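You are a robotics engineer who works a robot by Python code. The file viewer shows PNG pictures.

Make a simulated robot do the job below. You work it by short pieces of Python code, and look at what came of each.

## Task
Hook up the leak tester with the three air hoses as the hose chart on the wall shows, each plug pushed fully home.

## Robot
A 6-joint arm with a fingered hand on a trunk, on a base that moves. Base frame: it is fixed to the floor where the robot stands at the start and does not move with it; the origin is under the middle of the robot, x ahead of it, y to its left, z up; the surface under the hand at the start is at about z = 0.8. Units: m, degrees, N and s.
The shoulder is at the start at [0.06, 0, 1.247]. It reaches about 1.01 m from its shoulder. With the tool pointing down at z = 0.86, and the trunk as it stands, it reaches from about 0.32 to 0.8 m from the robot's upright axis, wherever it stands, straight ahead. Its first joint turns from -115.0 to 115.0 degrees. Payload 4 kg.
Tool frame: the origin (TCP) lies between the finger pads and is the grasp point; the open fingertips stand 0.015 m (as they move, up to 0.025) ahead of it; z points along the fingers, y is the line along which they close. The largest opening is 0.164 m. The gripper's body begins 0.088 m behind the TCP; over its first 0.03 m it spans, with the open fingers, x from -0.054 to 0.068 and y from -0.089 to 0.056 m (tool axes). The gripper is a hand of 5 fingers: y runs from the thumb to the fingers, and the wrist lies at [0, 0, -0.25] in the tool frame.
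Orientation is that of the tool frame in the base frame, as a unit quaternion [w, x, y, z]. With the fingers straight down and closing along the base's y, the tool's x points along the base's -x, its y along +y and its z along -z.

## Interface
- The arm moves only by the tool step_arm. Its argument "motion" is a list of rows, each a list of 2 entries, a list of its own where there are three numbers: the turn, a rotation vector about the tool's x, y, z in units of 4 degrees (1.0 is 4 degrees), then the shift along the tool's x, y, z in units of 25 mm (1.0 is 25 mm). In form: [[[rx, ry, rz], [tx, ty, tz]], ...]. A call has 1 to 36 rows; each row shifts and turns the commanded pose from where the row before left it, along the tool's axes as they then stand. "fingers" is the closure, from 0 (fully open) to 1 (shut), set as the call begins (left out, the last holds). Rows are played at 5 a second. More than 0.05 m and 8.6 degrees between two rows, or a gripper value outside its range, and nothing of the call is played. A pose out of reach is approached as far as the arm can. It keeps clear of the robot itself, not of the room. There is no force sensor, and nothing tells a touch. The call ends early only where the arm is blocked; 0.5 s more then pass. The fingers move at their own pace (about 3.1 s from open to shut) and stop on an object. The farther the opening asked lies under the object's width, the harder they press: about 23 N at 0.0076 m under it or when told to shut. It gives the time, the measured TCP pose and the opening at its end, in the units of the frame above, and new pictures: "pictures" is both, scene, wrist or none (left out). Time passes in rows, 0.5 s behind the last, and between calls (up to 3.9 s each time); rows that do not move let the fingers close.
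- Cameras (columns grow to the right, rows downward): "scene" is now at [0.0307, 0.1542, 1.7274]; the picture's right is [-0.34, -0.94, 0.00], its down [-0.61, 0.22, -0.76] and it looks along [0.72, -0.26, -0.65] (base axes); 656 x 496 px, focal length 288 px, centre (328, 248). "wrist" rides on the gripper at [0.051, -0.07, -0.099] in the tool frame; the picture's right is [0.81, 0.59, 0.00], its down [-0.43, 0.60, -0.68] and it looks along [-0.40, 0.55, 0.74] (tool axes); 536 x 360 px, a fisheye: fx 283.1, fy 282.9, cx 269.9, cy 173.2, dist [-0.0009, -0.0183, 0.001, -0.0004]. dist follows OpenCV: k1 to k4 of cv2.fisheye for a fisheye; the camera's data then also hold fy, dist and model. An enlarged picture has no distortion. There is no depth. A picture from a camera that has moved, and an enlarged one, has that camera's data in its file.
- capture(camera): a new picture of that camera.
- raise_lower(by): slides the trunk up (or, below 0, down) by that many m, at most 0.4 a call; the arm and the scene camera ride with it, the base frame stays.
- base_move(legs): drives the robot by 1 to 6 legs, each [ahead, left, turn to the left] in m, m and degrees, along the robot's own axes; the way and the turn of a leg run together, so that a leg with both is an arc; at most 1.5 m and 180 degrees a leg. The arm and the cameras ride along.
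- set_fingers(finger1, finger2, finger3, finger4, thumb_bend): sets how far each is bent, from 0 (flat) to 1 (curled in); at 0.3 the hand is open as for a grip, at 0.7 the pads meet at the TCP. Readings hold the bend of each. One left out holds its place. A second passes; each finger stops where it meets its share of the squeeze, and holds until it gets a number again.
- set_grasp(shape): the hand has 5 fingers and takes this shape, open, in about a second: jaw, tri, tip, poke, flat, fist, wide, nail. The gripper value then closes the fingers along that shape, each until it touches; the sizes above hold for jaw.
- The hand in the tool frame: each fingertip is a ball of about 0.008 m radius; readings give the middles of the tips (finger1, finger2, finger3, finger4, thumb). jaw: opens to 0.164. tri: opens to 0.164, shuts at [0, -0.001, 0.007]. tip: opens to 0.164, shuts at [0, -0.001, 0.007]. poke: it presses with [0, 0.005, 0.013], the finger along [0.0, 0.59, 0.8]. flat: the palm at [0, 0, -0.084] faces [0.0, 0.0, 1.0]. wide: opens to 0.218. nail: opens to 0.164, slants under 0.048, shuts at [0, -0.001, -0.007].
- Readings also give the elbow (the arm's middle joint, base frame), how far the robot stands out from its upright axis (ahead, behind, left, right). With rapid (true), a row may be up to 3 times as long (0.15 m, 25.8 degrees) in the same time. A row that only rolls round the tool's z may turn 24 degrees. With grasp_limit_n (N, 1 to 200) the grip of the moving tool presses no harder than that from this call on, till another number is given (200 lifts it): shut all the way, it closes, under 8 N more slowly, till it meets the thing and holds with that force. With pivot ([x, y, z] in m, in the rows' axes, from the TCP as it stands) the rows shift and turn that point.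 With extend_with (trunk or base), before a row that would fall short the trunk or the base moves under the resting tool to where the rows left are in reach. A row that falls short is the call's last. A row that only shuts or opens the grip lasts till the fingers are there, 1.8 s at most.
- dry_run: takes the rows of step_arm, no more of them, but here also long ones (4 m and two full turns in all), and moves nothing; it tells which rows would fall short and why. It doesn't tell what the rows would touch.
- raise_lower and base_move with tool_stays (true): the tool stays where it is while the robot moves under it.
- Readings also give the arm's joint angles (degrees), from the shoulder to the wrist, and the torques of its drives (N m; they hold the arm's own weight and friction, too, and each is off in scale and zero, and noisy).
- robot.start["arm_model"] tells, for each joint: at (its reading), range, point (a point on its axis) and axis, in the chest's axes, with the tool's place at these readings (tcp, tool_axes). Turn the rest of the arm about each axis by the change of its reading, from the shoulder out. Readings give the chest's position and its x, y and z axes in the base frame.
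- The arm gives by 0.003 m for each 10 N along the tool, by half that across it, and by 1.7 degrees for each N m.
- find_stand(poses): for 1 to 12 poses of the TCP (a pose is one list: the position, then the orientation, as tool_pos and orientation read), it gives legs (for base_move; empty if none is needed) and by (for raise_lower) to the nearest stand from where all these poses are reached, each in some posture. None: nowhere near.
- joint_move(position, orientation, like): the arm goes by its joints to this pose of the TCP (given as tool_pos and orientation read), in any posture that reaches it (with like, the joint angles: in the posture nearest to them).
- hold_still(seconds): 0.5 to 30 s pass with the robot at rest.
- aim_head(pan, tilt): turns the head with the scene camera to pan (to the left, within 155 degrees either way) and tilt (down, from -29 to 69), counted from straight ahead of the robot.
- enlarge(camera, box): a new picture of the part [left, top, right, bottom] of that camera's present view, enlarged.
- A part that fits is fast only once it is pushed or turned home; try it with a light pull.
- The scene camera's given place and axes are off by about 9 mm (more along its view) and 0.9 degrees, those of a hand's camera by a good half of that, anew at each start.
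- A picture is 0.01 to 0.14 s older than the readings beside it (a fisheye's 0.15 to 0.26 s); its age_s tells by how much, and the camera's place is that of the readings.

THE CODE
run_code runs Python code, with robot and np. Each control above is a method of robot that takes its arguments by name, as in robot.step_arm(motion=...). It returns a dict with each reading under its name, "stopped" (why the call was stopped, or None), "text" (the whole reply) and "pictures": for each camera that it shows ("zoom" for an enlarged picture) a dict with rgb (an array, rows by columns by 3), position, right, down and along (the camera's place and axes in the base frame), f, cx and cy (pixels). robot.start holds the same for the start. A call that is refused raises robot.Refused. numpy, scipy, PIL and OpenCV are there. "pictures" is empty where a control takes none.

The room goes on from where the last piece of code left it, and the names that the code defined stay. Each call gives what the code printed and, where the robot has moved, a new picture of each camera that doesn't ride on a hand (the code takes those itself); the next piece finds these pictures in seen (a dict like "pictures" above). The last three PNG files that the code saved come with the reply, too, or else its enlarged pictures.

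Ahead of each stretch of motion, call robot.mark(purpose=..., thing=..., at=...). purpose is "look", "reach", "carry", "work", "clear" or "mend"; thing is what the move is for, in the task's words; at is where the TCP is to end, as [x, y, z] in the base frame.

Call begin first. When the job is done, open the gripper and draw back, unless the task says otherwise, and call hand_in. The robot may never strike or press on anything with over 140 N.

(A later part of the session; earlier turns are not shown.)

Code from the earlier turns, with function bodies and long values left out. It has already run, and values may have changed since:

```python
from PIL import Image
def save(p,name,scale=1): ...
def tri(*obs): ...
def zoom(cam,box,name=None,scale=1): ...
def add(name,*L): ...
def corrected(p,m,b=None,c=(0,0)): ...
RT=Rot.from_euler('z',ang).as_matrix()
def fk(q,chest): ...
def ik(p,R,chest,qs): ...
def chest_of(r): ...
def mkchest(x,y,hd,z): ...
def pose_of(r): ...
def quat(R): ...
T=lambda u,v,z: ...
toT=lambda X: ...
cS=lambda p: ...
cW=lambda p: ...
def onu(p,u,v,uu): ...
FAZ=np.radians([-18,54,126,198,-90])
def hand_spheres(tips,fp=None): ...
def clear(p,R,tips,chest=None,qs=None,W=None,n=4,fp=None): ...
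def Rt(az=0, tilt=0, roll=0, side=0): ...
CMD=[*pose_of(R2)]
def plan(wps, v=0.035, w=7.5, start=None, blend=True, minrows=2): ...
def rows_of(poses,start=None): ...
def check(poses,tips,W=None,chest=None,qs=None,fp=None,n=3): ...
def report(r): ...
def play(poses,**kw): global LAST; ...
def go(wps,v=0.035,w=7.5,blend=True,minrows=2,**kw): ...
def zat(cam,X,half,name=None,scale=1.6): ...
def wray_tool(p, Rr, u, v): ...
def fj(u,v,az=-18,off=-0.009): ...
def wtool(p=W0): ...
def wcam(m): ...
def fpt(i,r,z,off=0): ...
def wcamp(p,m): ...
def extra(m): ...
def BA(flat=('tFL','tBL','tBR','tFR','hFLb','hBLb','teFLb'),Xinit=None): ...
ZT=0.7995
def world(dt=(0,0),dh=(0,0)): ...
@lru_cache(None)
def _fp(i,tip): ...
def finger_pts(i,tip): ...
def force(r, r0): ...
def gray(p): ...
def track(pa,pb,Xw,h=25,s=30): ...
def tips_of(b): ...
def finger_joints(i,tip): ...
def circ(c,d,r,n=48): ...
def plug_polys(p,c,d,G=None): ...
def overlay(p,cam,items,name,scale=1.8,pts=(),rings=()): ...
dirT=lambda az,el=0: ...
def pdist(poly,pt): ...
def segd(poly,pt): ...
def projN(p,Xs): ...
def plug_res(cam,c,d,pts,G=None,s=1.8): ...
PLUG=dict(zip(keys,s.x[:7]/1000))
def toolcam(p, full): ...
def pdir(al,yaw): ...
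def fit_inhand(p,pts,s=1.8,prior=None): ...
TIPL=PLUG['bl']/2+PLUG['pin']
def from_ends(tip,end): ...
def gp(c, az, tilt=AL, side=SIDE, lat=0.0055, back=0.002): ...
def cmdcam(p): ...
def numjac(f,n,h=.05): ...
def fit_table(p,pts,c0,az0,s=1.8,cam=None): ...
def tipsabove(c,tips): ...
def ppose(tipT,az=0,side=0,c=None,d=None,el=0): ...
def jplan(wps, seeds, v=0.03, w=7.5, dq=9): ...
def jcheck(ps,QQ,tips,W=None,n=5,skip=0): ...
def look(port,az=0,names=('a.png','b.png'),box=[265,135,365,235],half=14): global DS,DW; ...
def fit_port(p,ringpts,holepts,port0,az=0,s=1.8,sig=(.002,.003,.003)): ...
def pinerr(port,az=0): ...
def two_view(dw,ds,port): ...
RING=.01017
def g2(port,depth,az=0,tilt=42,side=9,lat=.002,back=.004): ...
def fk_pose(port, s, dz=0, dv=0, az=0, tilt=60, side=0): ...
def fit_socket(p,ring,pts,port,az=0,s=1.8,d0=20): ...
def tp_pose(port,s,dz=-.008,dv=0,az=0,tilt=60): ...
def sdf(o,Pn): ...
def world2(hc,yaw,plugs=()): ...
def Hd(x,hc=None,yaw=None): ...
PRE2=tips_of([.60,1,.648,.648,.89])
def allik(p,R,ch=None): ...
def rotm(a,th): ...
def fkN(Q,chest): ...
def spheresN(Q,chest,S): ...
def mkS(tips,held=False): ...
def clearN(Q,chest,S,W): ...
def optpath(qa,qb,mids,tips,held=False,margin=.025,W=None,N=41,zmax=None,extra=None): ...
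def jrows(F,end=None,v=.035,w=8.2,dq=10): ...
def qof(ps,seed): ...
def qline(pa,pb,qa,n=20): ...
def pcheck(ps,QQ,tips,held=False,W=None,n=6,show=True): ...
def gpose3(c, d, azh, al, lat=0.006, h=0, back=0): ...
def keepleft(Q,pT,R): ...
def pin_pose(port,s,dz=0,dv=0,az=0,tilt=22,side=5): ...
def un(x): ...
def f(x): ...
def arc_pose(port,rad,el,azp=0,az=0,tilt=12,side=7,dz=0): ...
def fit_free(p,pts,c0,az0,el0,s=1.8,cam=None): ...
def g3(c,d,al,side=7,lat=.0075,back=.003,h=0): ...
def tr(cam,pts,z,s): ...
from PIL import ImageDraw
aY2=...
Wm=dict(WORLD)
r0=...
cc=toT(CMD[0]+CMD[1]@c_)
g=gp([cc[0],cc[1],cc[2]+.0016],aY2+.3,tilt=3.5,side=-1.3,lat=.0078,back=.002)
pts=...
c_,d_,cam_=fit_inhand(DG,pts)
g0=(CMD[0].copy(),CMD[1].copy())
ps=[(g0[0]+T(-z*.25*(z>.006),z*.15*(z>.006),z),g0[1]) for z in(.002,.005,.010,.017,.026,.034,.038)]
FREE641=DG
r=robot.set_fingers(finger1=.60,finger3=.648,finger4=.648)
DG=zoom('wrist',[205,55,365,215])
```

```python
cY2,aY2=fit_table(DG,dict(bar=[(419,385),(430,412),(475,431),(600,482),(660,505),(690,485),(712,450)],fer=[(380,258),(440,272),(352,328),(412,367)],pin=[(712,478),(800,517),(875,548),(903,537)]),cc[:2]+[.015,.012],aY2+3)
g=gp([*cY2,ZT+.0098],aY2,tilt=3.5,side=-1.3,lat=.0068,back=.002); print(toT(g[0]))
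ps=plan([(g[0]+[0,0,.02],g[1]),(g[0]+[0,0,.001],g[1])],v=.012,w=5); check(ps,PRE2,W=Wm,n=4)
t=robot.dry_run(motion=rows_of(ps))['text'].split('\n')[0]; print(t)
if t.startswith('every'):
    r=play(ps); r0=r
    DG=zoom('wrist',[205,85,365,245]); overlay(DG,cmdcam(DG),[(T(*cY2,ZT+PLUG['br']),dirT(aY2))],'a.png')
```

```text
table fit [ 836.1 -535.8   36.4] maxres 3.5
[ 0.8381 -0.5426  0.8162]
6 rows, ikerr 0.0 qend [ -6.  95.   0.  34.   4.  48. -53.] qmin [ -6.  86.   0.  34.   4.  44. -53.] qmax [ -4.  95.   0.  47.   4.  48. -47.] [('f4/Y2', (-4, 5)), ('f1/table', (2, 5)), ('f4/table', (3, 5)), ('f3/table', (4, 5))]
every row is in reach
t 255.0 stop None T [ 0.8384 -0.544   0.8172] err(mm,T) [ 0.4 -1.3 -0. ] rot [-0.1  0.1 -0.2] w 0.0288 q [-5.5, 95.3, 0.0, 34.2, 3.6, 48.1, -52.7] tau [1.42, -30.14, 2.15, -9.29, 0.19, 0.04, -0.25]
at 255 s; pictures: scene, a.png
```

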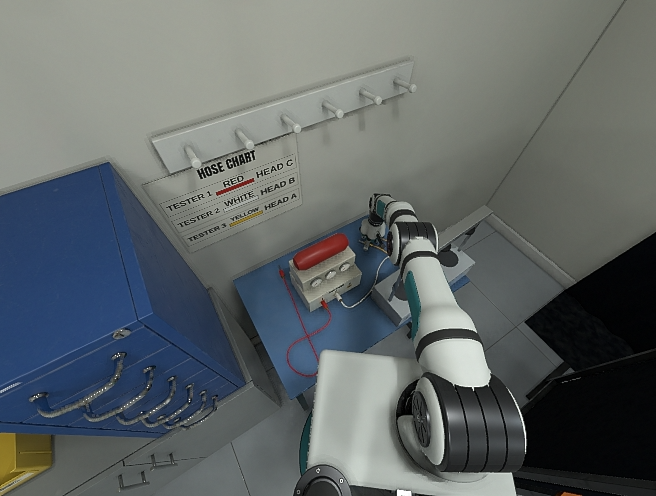

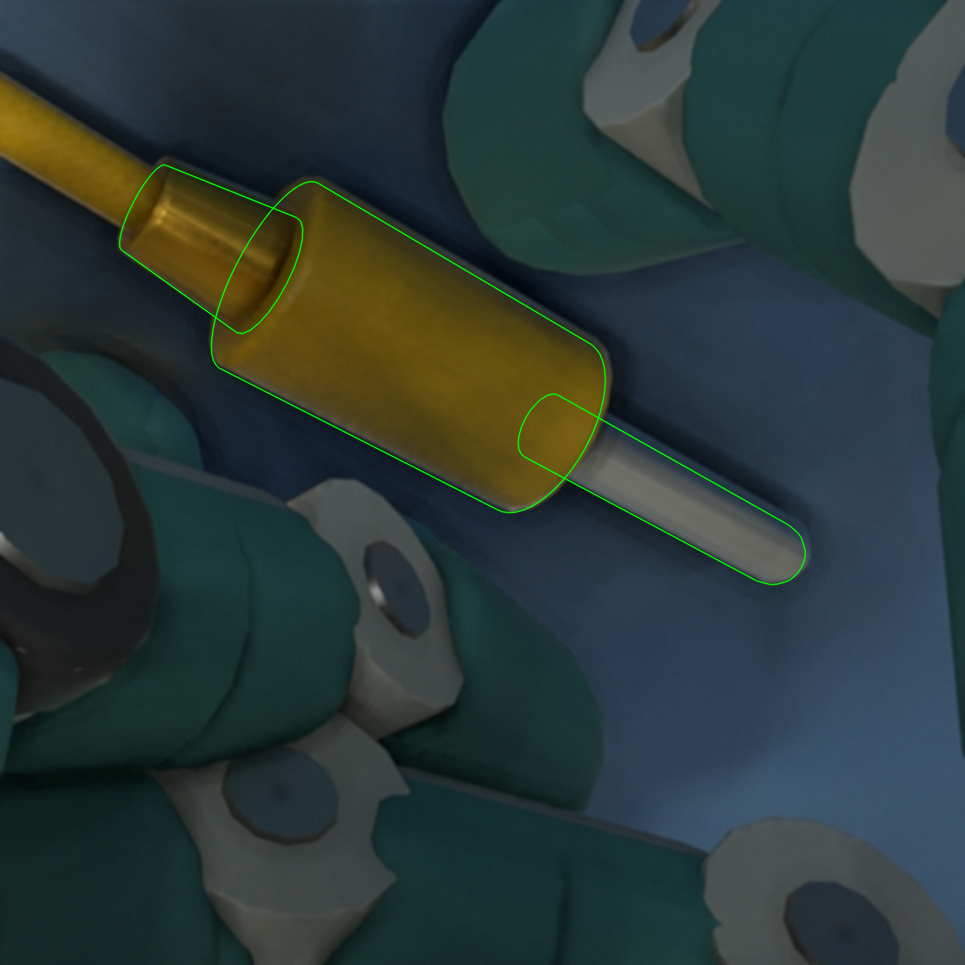

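```python
r=go([(CMD[0]+[0,0,-.0017],CMD[1])],v=.003); print(force(r,r0))
SEQ=[zoom('wrist',[205,85,365,245])]
r=robot.set_fingers(finger1=.658,finger3=.70,finger4=.70); print(r['fingertips'][:4],force(r,r0)); SEQ.append(zoom('wrist',[205,85,365,245]))
r=robot.hold_still(seconds=1.5); LAST=r; print(r['fingertips'][:4],force(r,r0)); SEQ.append(zoom('wrist',[205,85,365,245]))
def sheet(L,name,n=2,crop=(30,30,500,380),sc=1.25):
    w,h=int((crop[2]-crop[0])*sc),int((crop[3]-crop[1])*sc); im=Image.new('RGB',(w*n,h*((len(L)+n-1)//n)))
    for i,p in enumerate(L):
        a=np.clip(np.asarray(p['rgb']).astype(float)*1.6,0,255).astype(np.uint8); t=Image.fromarray(a).crop(crop).resize((w,h),Image.BICUBIC); d=ImageDraw.Draw(t)
        for x in range(0,w,100): d.line([(x,0),(x,h)],fill=(255,255,255),width=1)
        for y in range(0,h,100): d.line([(0,y),(w,y)],fill=(255,255,255),width=1)
        im.paste(t,((i%n)*w,(i//n)*h))
    im.save(name)
sheet(SEQ+[FREE641],'a.png'); save(SEQ[-1],'b.png',1.8)
```

```text
t 255.9 stop None T [ 0.8374 -0.5424  0.8167] err(mm,T) [-0.6  0.2  1.2] rot [-0.1  0.1 -0.2] w 0.0298 q [-5.6, 95.3, 0.0, 34.2, 3.6, 48.1, -52.6] tau [1.48, -27.85, 2.0, -9.28, 0.2, -0.09, -0.29]
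[ 0.8 -0.4 -3.1]
[[0.0223, -0.0054, 0.0068], [-0.0137, -0.018, -0.052], [-0.0048, 0.0092, 0.0064], [-0.0095, -0.0041, 0.0085]] [ 0.6 -0.4 -4.4]
[[0.0223, -0.0054, 0.0068], [-0.014, -0.0169, -0.0504], [-0.0048, 0.0092, 0.0064], [-0.0095, -0.0041, 0.0085]] [ 0.5 -0.3 -4.3]
at 258 s; pictures: scene, a.png, b.png
```

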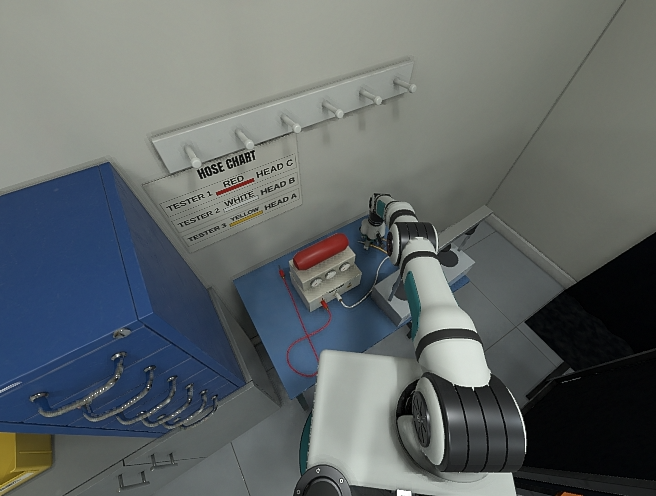

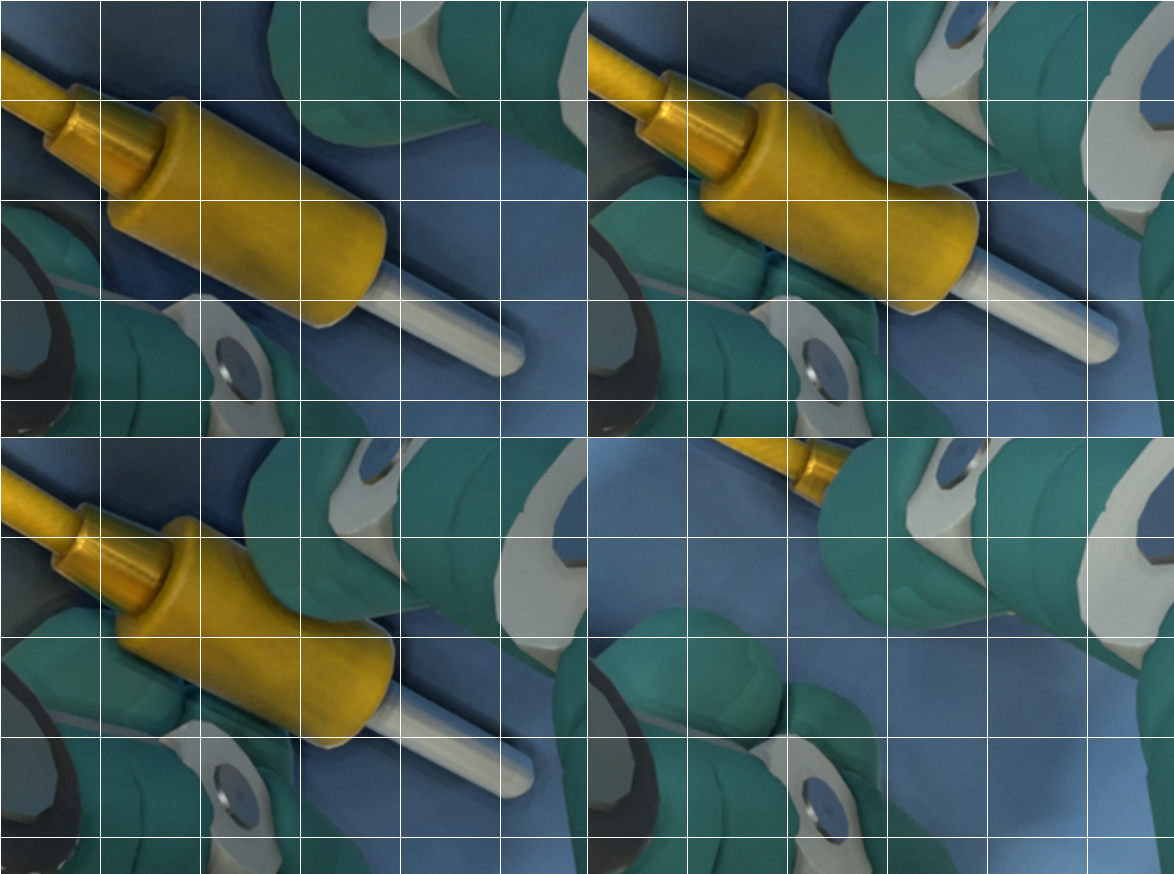

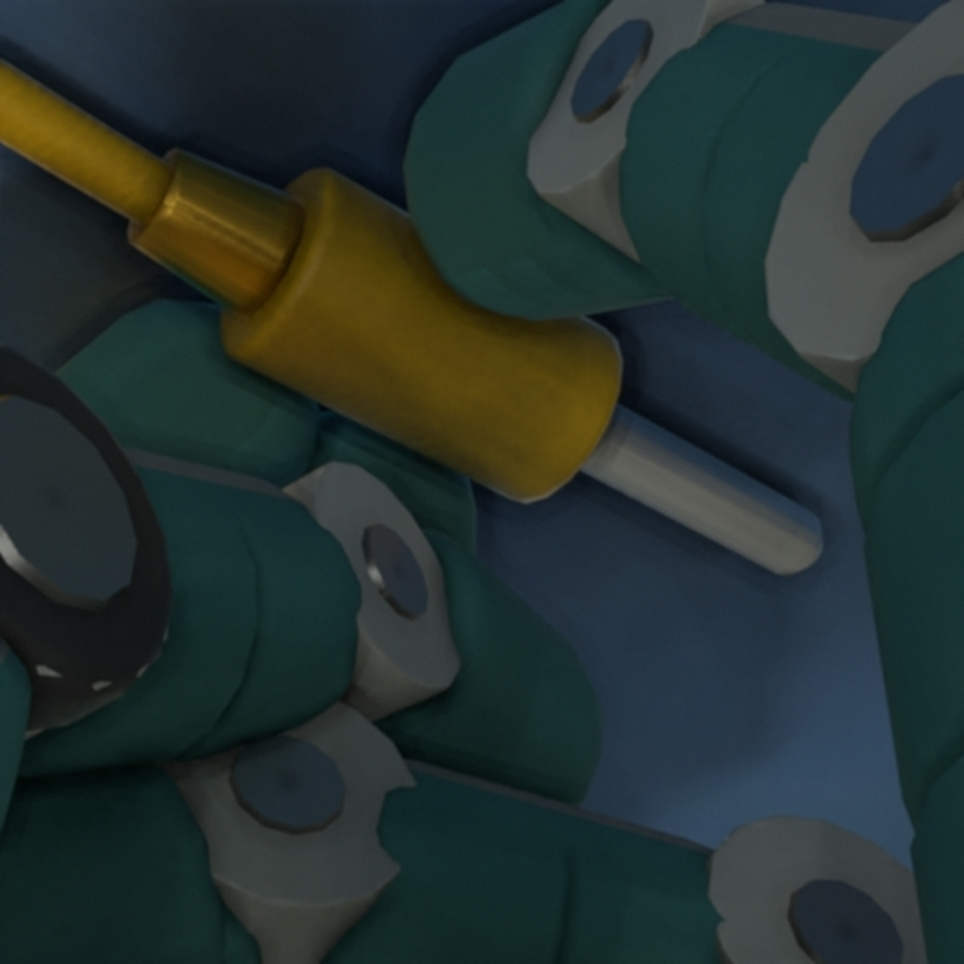

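```python
SEQ=[SEQ[-1]]
r=go([(CMD[0]+[0,0,.001],CMD[1])],v=.003); print(r['fingertips'][:4],force(r,r0)); SEQ.append(zoom('wrist',[205,85,365,245]))
r=robot.hold_still(seconds=1.0); LAST=r; print(r['fingertips'][:4],force(r,r0)); SEQ.append(zoom('wrist',[205,85,365,245]))
sheet(SEQ+[FREE641],'a.png'); save(SEQ[-1],'b.png',1.8)
```

```text
t 259.3 stop None T [ 0.8383 -0.5434  0.8165] err(mm,T) [ 0.3 -0.8 -0. ] rot [-0.1  0.1 -0.2] w 0.0263 q [-5.5, 95.0, 0.0, 34.6, 3.6, 48.0, -52.7] tau [1.42, -28.8, 2.02, -8.69, 0.16, -0.01, -0.28]
[[0.0218, -0.0058, 0.0077], [-0.014, -0.0169, -0.0504], [-0.0048, 0.0092, 0.0064], [-0.0095, -0.0041, 0.0085]] [ 0.2 -0.2 -2.1]
[[0.0209, -0.0068, 0.008], [-0.014, -0.0169, -0.0504], [-0.0048, 0.0092, 0.0064], [-0.0095, -0.0041, 0.0085]] [ 0.8 -0.7 -3.6]
at 260 s; pictures: scene, a.png, b.png
```

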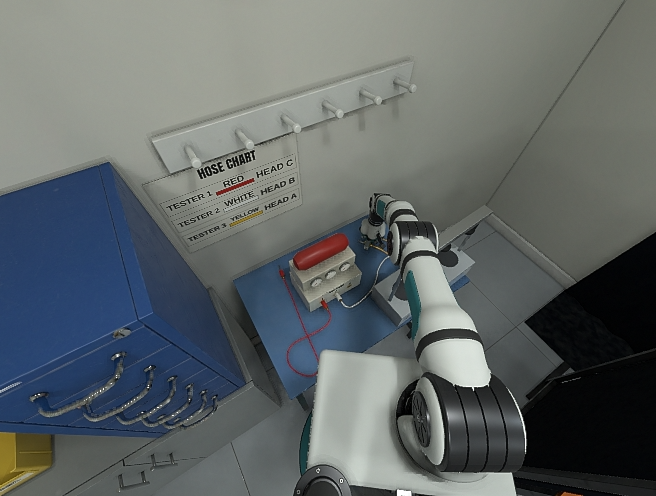

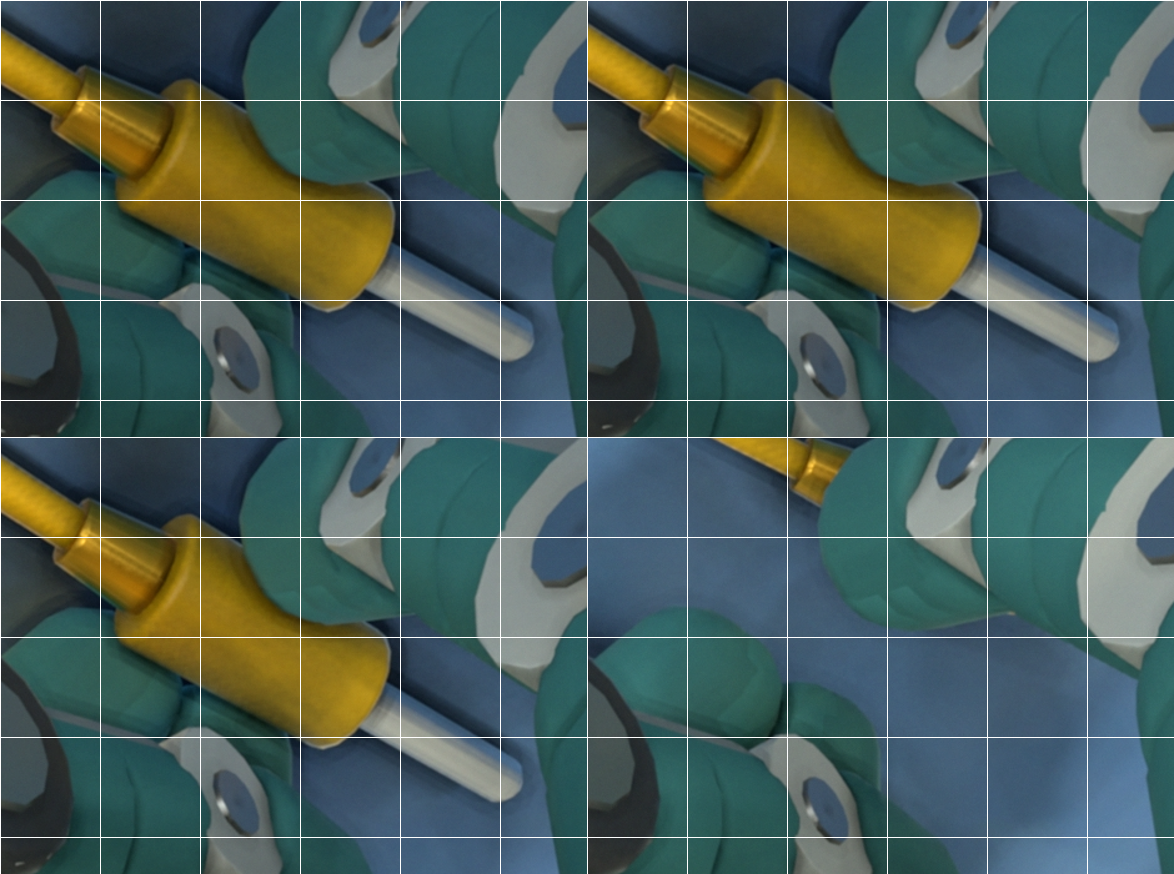

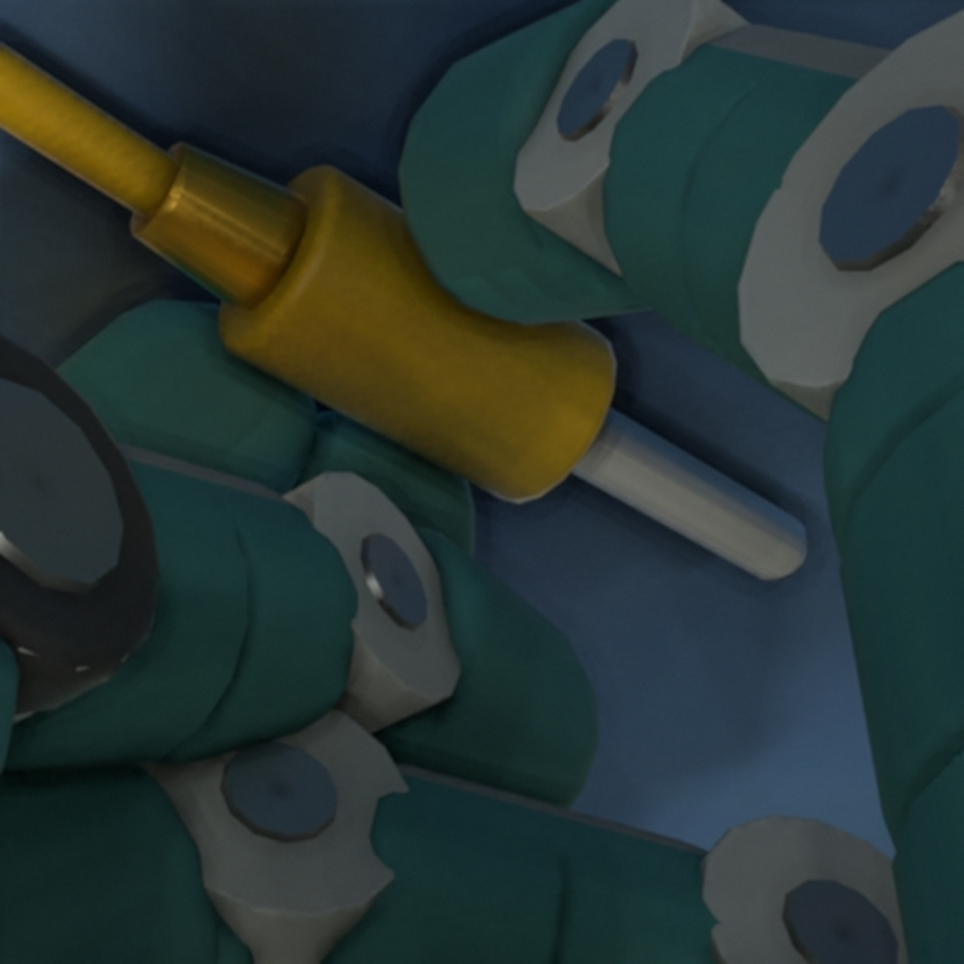

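```python
SEQ=[SEQ[-1]]
for dz in(.0012,.0015,.004):
    z0=CMD[0].copy(); r=play([(z0+[0,0,dz*k/4],CMD[1]) for k in(1,2,3,4)]); print(r['fingertips'][:4],force(r,r0)); SEQ.append(zoom('wrist',[205,85,365,245]))
sheet(SEQ,'a.png'); save(SEQ[-1],'b.png',1.8)
```

```text
t 261.4 stop None T [ 0.8384 -0.5438  0.8174] err(mm,T) [ 0.3 -1.1 -0.3] rot [-0.1  0.1 -0.2] w 0.0269 q [-5.5, 94.9, 0.0, 34.6, 3.6, 48.1, -52.7] tau [1.45, -29.21, 2.0, -8.95, 0.09, -0.14, -0.26]
[[0.0209, -0.0068, 0.008], [-0.014, -0.0169, -0.0504], [-0.0048, 0.0092, 0.0064], [-0.0095, -0.0041, 0.0085]] [ 0.6 -0.6 -2. ]
t 262.7 stop None T [ 0.8382 -0.5435  0.8203] err(mm,T) [ 0.1 -0.9  1.1] rot [-0.1  0.1 -0.2] w 0.0266 q [-5.5, 94.3, 0.0, 35.7, 3.6, 47.6, -52.7] tau [1.14, -29.01, 1.97, -9.84, 0.18, 0.17, -0.23]
[[0.0195, -0.0043, 0.0094], [-0.014, -0.0169, -0.0504], [-0.0061, 0.0089, 0.0072], [-0.0095, -0.0041, 0.0085]] [-0.   0.3 -0.4]
t 264.0 stop None T [ 0.8387 -0.5437  0.8228] err(mm,T) [ 0.6 -1.1 -0.4] rot [-0.   0.1 -0.4] w 0.0253 q [-5.5, 93.6, 0.0, 36.4, 3.6, 47.5, -52.7] tau [1.34, -29.79, 2.0, -9.6, 0.11, 0.19, -0.22]
[[0.0201, -0.004, 0.0098], [-0.0136, -0.0175, -0.0521], [-0.0061, 0.0089, 0.0072], [-0.0106, -0.0043, 0.0081]] [-0.5  0.2  0.4]
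at 264 s; pictures: scene, a.png, b.png
```

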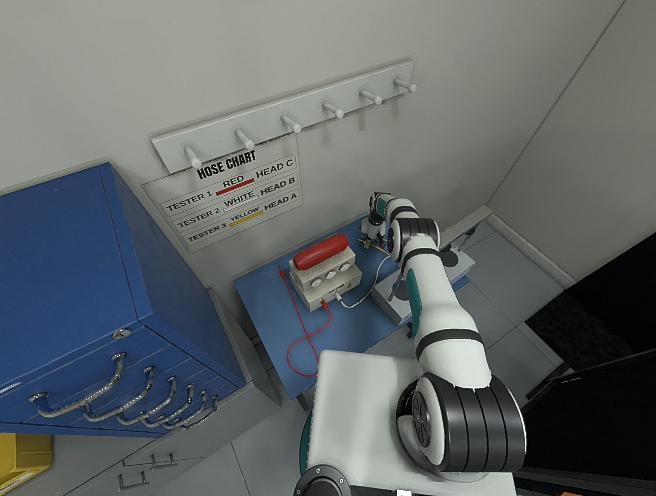

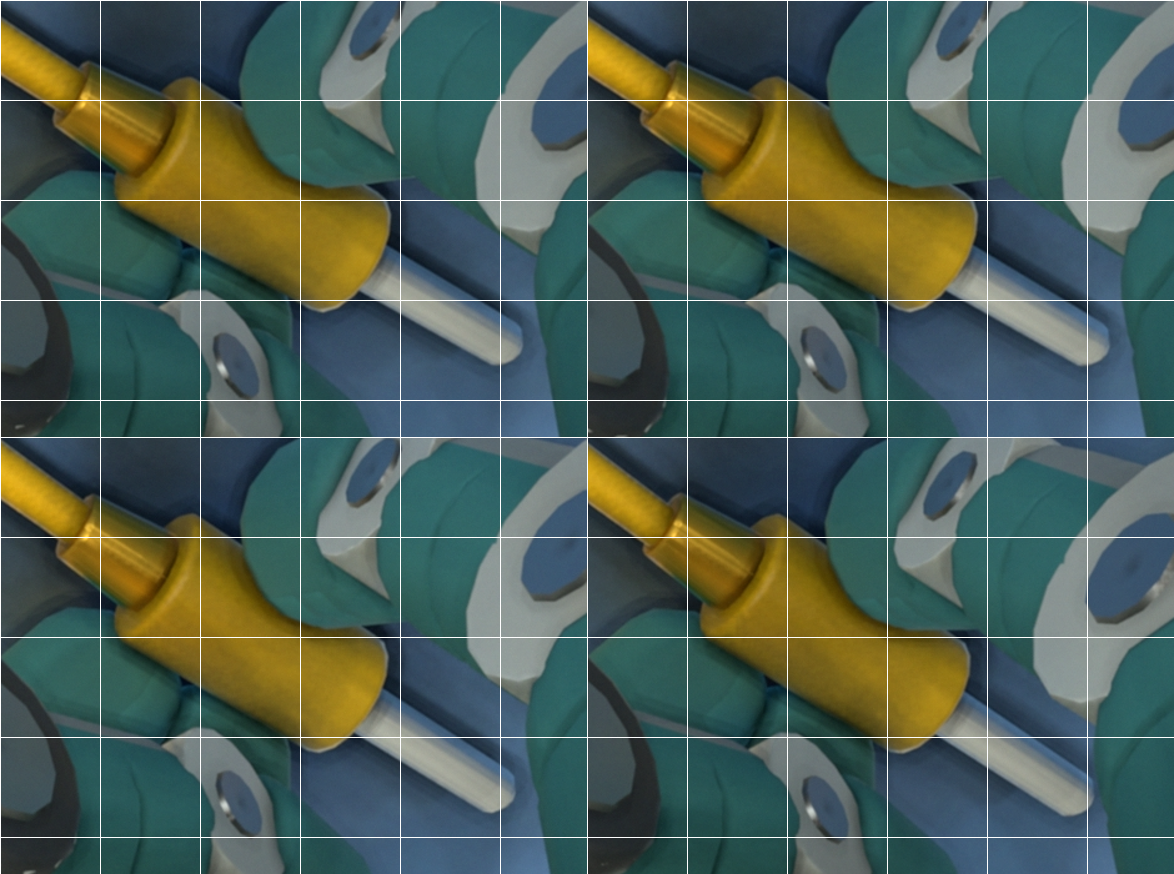

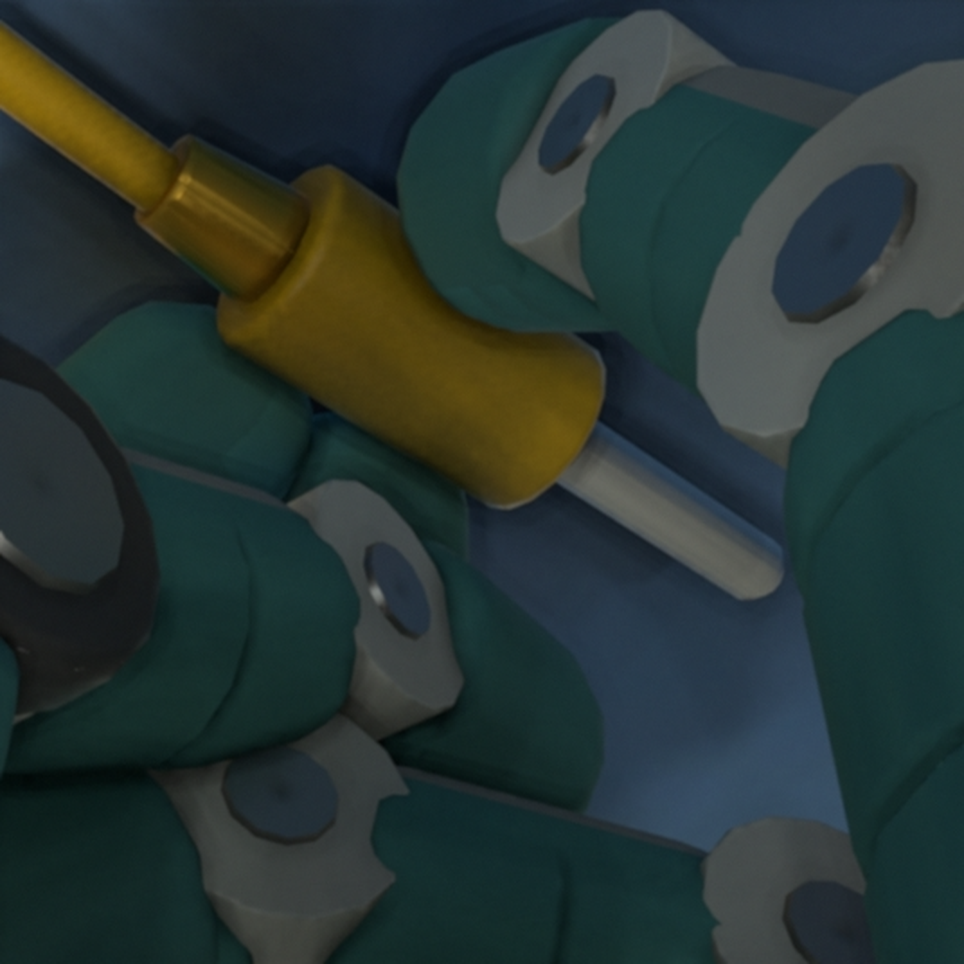

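```python
DG=SEQ[-1]
pts=dict(bar=[(328,165),(300,178),(350,174),(395,205),(592,345),(605,378),(590,435),(550,485),(508,507),(488,503),(360,427),(228,348),(218,322)],fer=[(190,137),(240,162),(290,186),(137,218),(180,260),(218,290)],pin=[(605,425),(690,481),(772,540),(782,575),(748,600),(650,543),(560,488)])
cH,dH,cam_=fit_inhand(DG,pts); overlay(DG,cam_,[(cH,dH)],'a.png')
print(toT(CMD[0]+CMD[1]@cH).round(4),LAST['fingertips'])
```

```text
fwd,left,out(mm),alpha,yaw [ 1.8  7.6  3.7  3.  -4.2] sd [0.2 0.2 0.4 0.5 0.3] maxres 3.5
[ 0.8356 -0.5353  0.8127] [[0.0201, -0.004, 0.0098], [-0.0136, -0.0175, -0.0521], [-0.0061, 0.0089, 0.0072], [-0.0106, -0.0043, 0.0081], [-0.0004, 0.0174, -0.018]]
at 264 s; pictures: a.png
```

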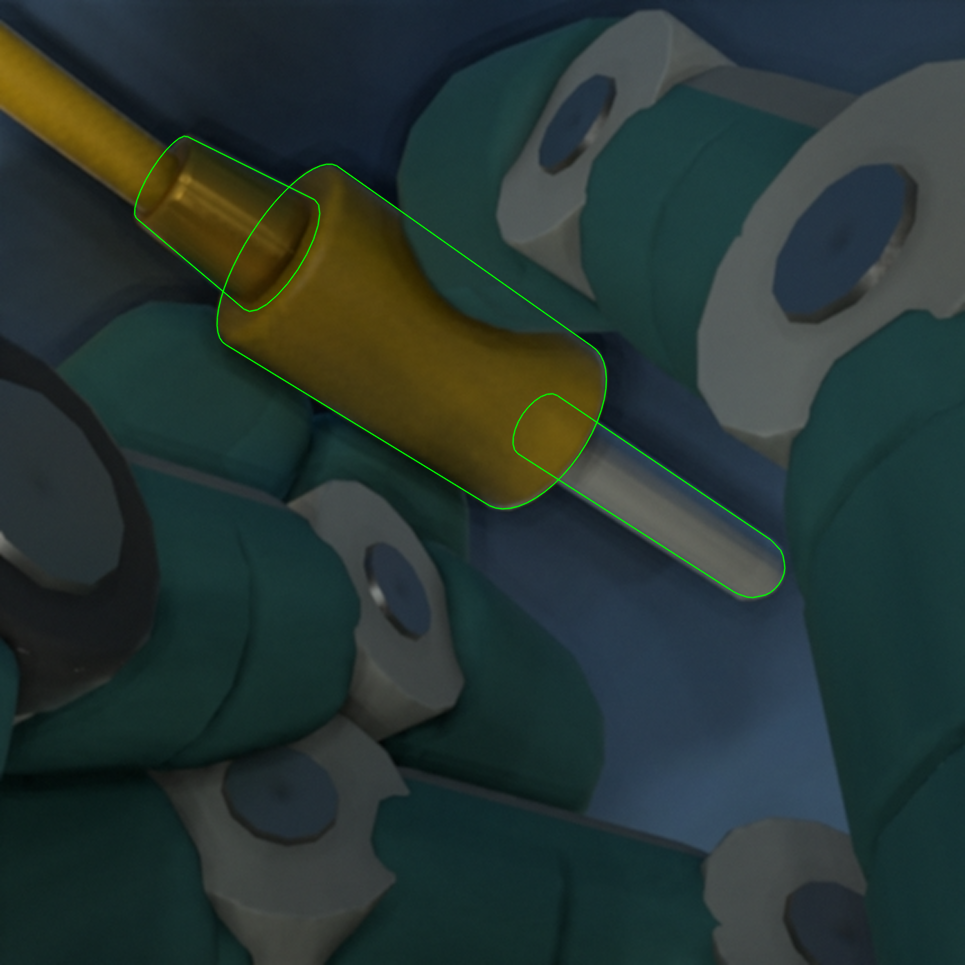

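```python
r=robot.hold_still(seconds=1.5); LAST=r; print(r['fingertips'])
DG=zoom('wrist',[205,85,365,245]); overlay(DG,cam_,[(cH,dH)],'a.png')
HOLD=tips_of([.645,1,.69,.69,.89])
P3=np.array([.6955,-.3405,.8385]); ch=chest_of(LAST)
for side in(-8,-5,-2,1,4):
  for dep in(-.02,.013):
    g=ppose(P3+[dep,0,0],side=side); print(side,dep,[ (q.tolist()) for q in allik(*g)],clear(*g,HOLD,ch,[-18,63,0,109,0,5,0],n=4)[2])
```

```text
[[0.0201, -0.004, 0.0098], [-0.0141, -0.0168, -0.0513], [-0.0061, 0.0089, 0.0072], [-0.0106, -0.0043, 0.0081], [-0.0004, 0.0176, -0.0185]]
-8 -0.02 [[-18.0, 62.0, 0.0, 114.0, 78.0, -6.0, -83.0], [-18.0, 62.0, 0.0, 114.0, -103.0, 6.0, 97.0]] [('f4/head', 18), ('f3/head', 29), ('f1/table', 33), ('f2/tlow', 34)]
-8 0.013 [[-20.0, 63.0, 0.0, 109.0, 116.0, -7.0, -120.0], [-20.0, 63.0, 0.0, 109.0, -64.0, 7.0, 60.0]] [('f3/tlow', 2), ('f2/tlow', 4), ('f5/tlow', 14), ('f1/plug2', 16)]
-5 -0.02 [[-17.0, 62.0, 0.0, 113.0, 95.0, -3.0, -102.0], [-17.0, 62.0, 0.0, 114.0, -86.0, 3.0, 78.0]] [('f4/head', 15), ('f3/head', 27), ('f1/table', 34), ('f2/tlow', 35)]
-5 0.013 [[-18.0, 63.0, 0.0, 108.0, -36.0, 5.0, 30.0], [-18.0, 63.0, 0.0, 108.0, 144.0, -5.0, -150.0]] [('f3/tlow', 2), ('f2/tlow', 4), ('f5/tlow', 14), ('f4/head', 16)]
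-2 -0.02 [[-15.0, 62.0, 0.0, 113.0, -5.0, 2.0, -4.0]] [('f4/head', 12), ('f3/head', 25), ('fore/bar', 31), ('wrist/bar', 34)]
-2 0.013 [[-17.0, 63.0, 0.0, 108.0, -3.0, 6.0, -5.0]] [('f3/tlow', 2), ('f2/tlow', 4), ('f4/head', 13), ('f5/tlow', 14)]
1 -0.02 [[-13.0, 62.0, 0.0, 112.0, -146.0, -5.0, 136.0], [-13.0, 62.0, 0.0, 112.0, 34.0, 5.0, -44.0]] [('f4/head', 9), ('fore/bar', 20), ('wrist/bar', 23), ('f3/head', 23)]
1 0.013 [[-15.0, 63.0, 0.0, 107.0, -162.0, -8.0, 153.0], [-15.0, 63.0, 0.0, 107.0, 18.0, 8.0, -27.0]] [('f3/tlow', 2), ('f2/tlow', 4), ('f4/head', 10), ('f5/tlow', 14)]
4 -0.02 [[-11.0, 63.0, 0.0, 111.0, -138.0, -8.0, 126.0], [-11.0, 63.0, 0.0, 111.0, 42.0, 8.0, -54.0]] [('f4/head', 6), ('fore/bar', 9), ('wrist/bar', 13), ('f3/head', 21)]
4 0.013 [[-13.0, 64.0, 0.0, 105.0, -151.0, -11.0, 141.0], [-13.0, 64.0, 0.0, 105.0, 29.0, 11.0, -39.0]] [('f3/tlow', 2), ('f2/tlow', 4), ('f4/head', 7), ('f5/tlow', 14)]
at 265 s; pictures: scene, a.png
```

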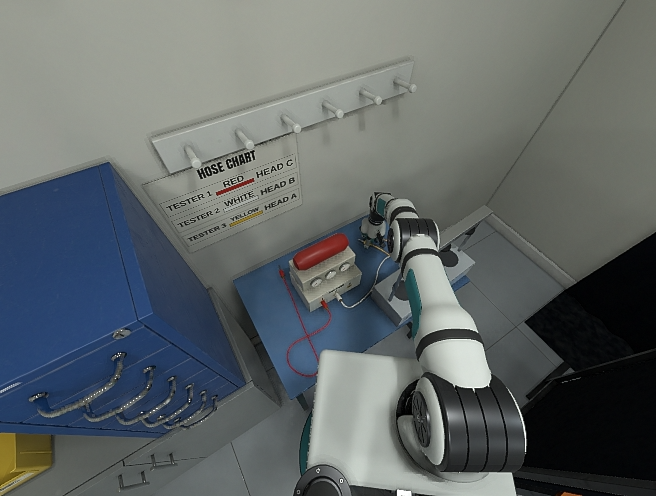

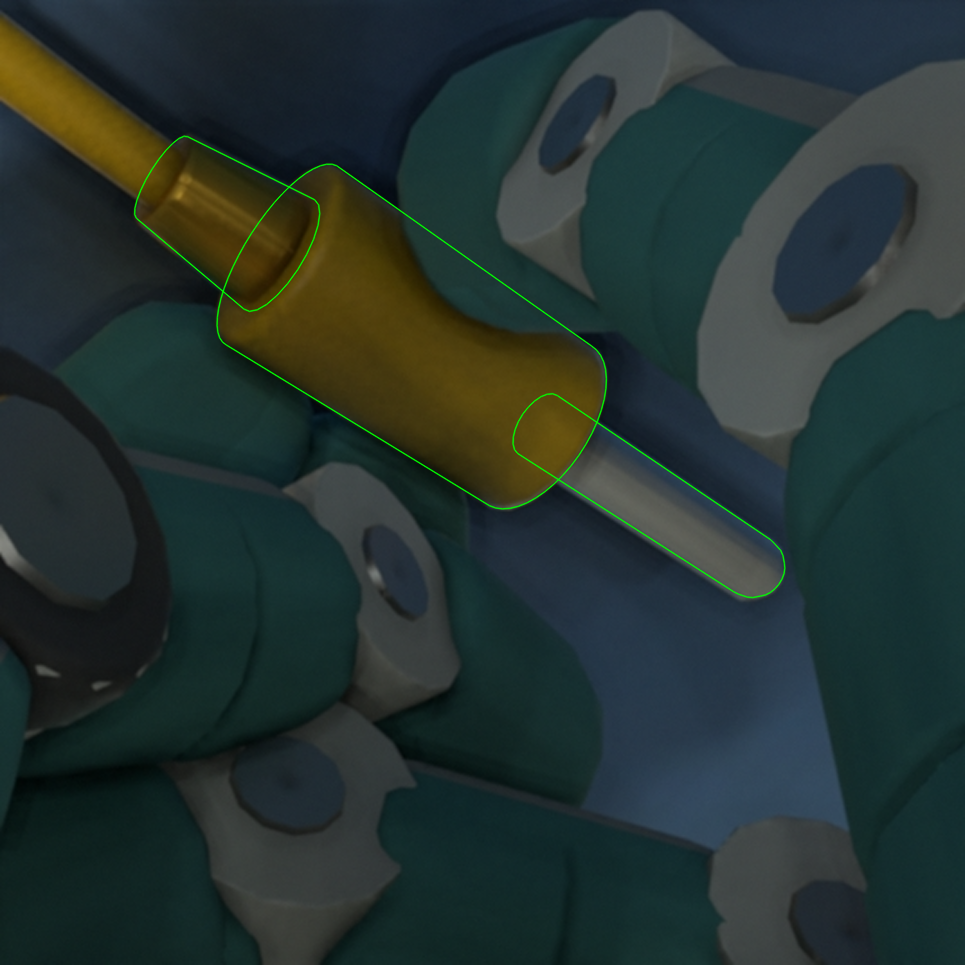

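```python
pre=ppose(P3+[-.008,0,0],side=-2); qb=qof(pre,[-16,62,0,111,-4,4,-4])
pre2=ppose(P3+[-.018,.002,.012],side=-2); qb2=qof(pre2,qb); L2=qline(pre2,pre,qb2); print(qb.round(0),qb2.round(0))
qa=qof(CMD,LAST['joint angles']); up=(CMD[0]+T(-.003,.003,.02),CMD[1]); L1=qline(CMD,up,qa); qa1=L1[-1]
F=optpath(qa1,qb2,[[-7,80,0,57,3,38,-42],[-11,66,0,82,2,26,-28],[-15,59,0,102,0,13,-14]],HOLD,held=True,margin=.017,zmax=.925)
ps,QQ=jrows(np.r_[L1,F[1:],L2[1:]],pre,v=.014,w=4); ok=pcheck(ps,QQ,HOLD,held=True); print(QQ[::3].round(0))
print([toT(R@dH).round(2).tolist() for p,R in ps[::3]])
```

```text
[-16.  62.   0. 111.  -4.   4.  -5.] [-15.  60.   0. 114.  -4.   3.  -5.]
30 rows [('plug/table', (8, 0)), ('f4/head', (12, 29)), ('plug/tlow', (12, 29)), ('palm/tup', (25, 11)), ('palm/tank', (27, 10)), ('f1/plug2', (29, 29))]
qmin [-16.  54.   0.  37.  -4.   3. -53.] qmax [ -6.  93.   0. 113.   4.  47.  -3.]
[[0.838, -0.542, 0.827], [0.824, -0.533, 0.846], [0.794, -0.51, 0.861], [0.765, -0.487, 0.878], [0.735, -0.466, 0.894], [0.705, -0.443, 0.908], [0.677, -0.415, 0.918], [0.651, -0.385, 0.922], [0.636, -0.36, 0.897], [0.634, -0.346, 0.859]]
every row is in reach
[[ -6.  93.   0.  37.   4.  47. -53.]
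 [ -6.  83.   0.  55.   2.  36. -47.]
 [ -7.  73.   0.  75.  -1.  22. -36.]
 [ -8.  67.   0.  87.  -3.  13. -29.]
 [ -8.  62.   0.  96.  -2.  10. -24.]
 [ -9.  58.   0. 102.  -1.  12. -20.]
 [-10.  55.   0. 105.  -2.  17. -14.]
 [-12.  54.   0. 109.  -3.  21.  -6.]
 [-14.  56.   0. 112.  -4.  15.  -3.]
 [-15.  60.   0. 113.  -4.   3.  -5.]]
[[0.85, 0.53, 0.01], [0.89, 0.46, 0.01], [0.94, 0.35, 0.06], [0.96, 0.27, 0.09], [0.98, 0.19, 0.1], [0.99, 0.1, 0.06], [1.0, 0.02, -0.02], [0.99, -0.05, -0.11], [0.99, -0.06, -0.09], [1.0, -0.0, -0.0]]
at 265 s; pictures: scene
```

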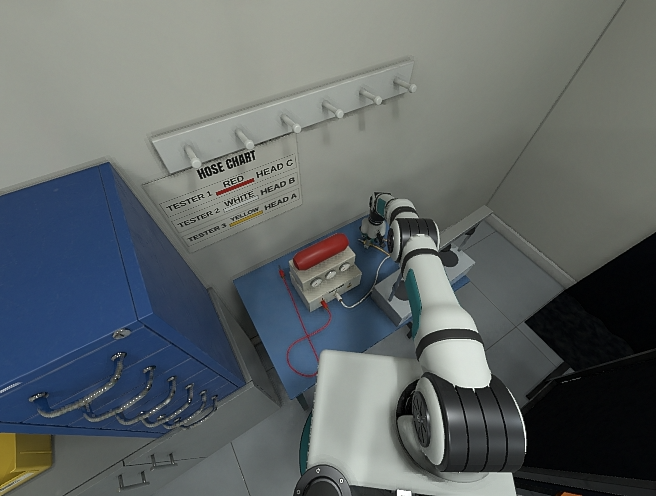

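```python
def qplug(cT,az,side=-2,el=0):
    return ppose(np.array(cT)+toT(dirT(az,el))*TIPL,az=az,side=side,el=el)
wA=qplug([.648,-.338,.878],58,side=0); qA=qof(wA,[-14,58,0,108,0,12,-70]); print(qA.round(0),clear(*wA,HOLD,ch,qA,n=4)[2])
def heading(Q,pT,R):
    d=(R@dH)@RT; az=np.degrees(np.arctan2(d[:,1],d[:,0])); t=np.linspace(0,1,len(Q))
    return np.r_[(az-np.interp(t,[0,.4,.75,1],[33,75,78,58]))/25,d[:,2]*4]
F1=optpath(qa1,qA,[[-7,80,0,57,3,38,-75],[-11,66,0,82,2,26,-95],[-14,59,0,100,0,16,-90]],HOLD,held=True,margin=.016,zmax=.925,extra=heading)
F2_=optpath(qA,qb2,[(qA+qb2)/2],HOLD,held=True,margin=.014)
FF=np.r_[L1[::2],F1[1:],F2_[1::2],L2[1:]]
from scipy.ndimage import gaussian_filter1d
def smooth(F,sig=.012):
    p,R,_=fkN(F,chest_of(LAST)); d=np.maximum(np.linalg.norm(np.diff(p,axis=0),axis=1),np.abs(np.diff(F,axis=0)).max(1)*.002)+1e-7; s=np.r_[0,np.cumsum(d)]
    u=np.linspace(0,s[-1],400); G=np.array([np.interp(u,s,F[:,k]) for k in range(7)]).T; n=sig/(u[1]-u[0]); m=int(4*n)+1
    Gp=np.r_[2*G[0]-G[m:0:-1],G,2*G[-1]-G[-2:-m-2:-1]]; return gaussian_filter1d(Gp,n,axis=0)[m:-m]
FF=smooth(FF,.008)
ps,QQ=jrows(FF,pre,v=.015,w=6); ok=pcheck(ps,QQ,HOLD,held=True); print(QQ[::3].round(0))
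print([toT(R@dH).round(2).tolist() for p,R in ps[::3]])
```

```text
[-15.  57.   0. 111.  14.  13. -81.] [('f3/tlow', 14), ('f4/tlow', 27), ('cam/postL', 27), ('f3/gauges', 29)]
38 rows [('plug/table', (9, 0)), ('f4/head', (12, 37)), ('plug/tlow', (12, 37)), ('f3/tup', (15, 17)), ('cam/padA', (15, 18)), ('palm/tank', (15, 18))]
qmin [-16.  57.   0.  38.  -5.   3. -89.] qmax [ -5.  93.   0. 113.  13.  63.  -5.]
[[0.838, -0.542, 0.827], [0.812, -0.529, 0.851], [0.773, -0.51, 0.866], [0.735, -0.491, 0.881], [0.698, -0.471, 0.895], [0.667, -0.443, 0.91], [0.655, -0.402, 0.923], [0.653, -0.358, 0.923], [0.655, -0.335, 0.9], [0.651, -0.344, 0.885], [0.644, -0.345, 0.876], [0.638, -0.346, 0.868], [0.64, -0.347, 0.852]]
every row is in reach
[[ -6.  93.   0.  38.   4.  47. -53.]
 [ -5.  86.   0.  47.   4.  49. -61.]
 [ -5.  83.   0.  53.   4.  55. -72.]
 [ -5.  79.   0.  58.   2.  59. -80.]
 [ -6.  76.   0.  65.  -1.  62. -86.]
 [ -8.  71.   0.  74.  -5.  62. -89.]
 [-12.  66.   0.  84.  -5.  57. -87.]
 [-15.  60.   0.  94.  -1.  46. -84.]
 [-16.  57.   0. 106.   8.  25. -81.]
 [-15.  57.   0. 111.  12.  11. -71.]
 [-15.  58.   0. 112.   6.   8. -47.]
 [-15.  59.   0. 113.   1.   5. -23.]
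 [-15.  62.   0. 112.  -4.   3.  -5.]]
[[0.85, 0.53, 0.01], [0.77, 0.64, -0.01], [0.63, 0.78, -0.02], [0.49, 0.87, -0.01], [0.35, 0.94, 0.0], [0.23, 0.97, 0.01], [0.18, 0.98, -0.0], [0.23, 0.97, -0.01], [0.41, 0.91, 0.0], [0.64, 0.77, -0.01], [0.85, 0.53, -0.02], [0.97, 0.25, -0.02], [1.0, 0.0, -0.0]]
at 265 s; pictures: scene
```

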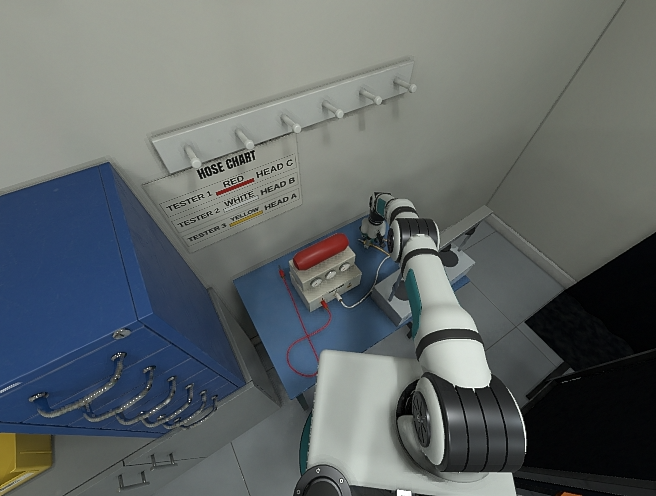

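```python
ps,QQ=jrows(FF,pre,v=.0165,w=6.6); print(len(ps))
robot.mark(purpose='carry',thing='yellow hose plug to tester port 3',at=pre[0].tolist())
r=play(ps); rfree=r; print(r['fingertips']); 
DG=zoom('wrist',[205,85,365,245]); overlay(DG,cmdcam(DG),[(CMD[0]+CMD[1]@cH,CMD[1]@dH)],'a.png',rings=[(T(*P3),dirT(0),RING)])
DS=zat('scene',T(*P3)-dirT(0)*.015,14); overlay(DS,cS(DS),[(CMD[0]+CMD[1]@cH,CMD[1]@dH)],'b.png',scale=1.6,rings=[(T(*P3),dirT(0),RING)])
Z1=zoom('scene',[300,210,440,320],'c.png',1.6)
```

```text
35
t 272.9 stop None T [ 0.6412 -0.3492  0.8501] err(mm,T) [-1.  -1.3  1. ] rot [0.1 0.1 0. ] w 0.0225 q [-15.1, 62.1, 0.0, 111.0, -2.1, 3.6, -6.7] tau [1.21, -22.57, 1.99, -2.91, 0.19, 0.02, -0.31]
[[0.0151, -0.0021, 0.0095], [-0.0141, -0.0168, -0.0513], [-0.005, 0.0091, 0.0074], [-0.0082, -0.0038, 0.0063], [0.0, 0.0162, -0.0186]]
at 273 s; pictures: scene, a.png, b.png, c.png
```

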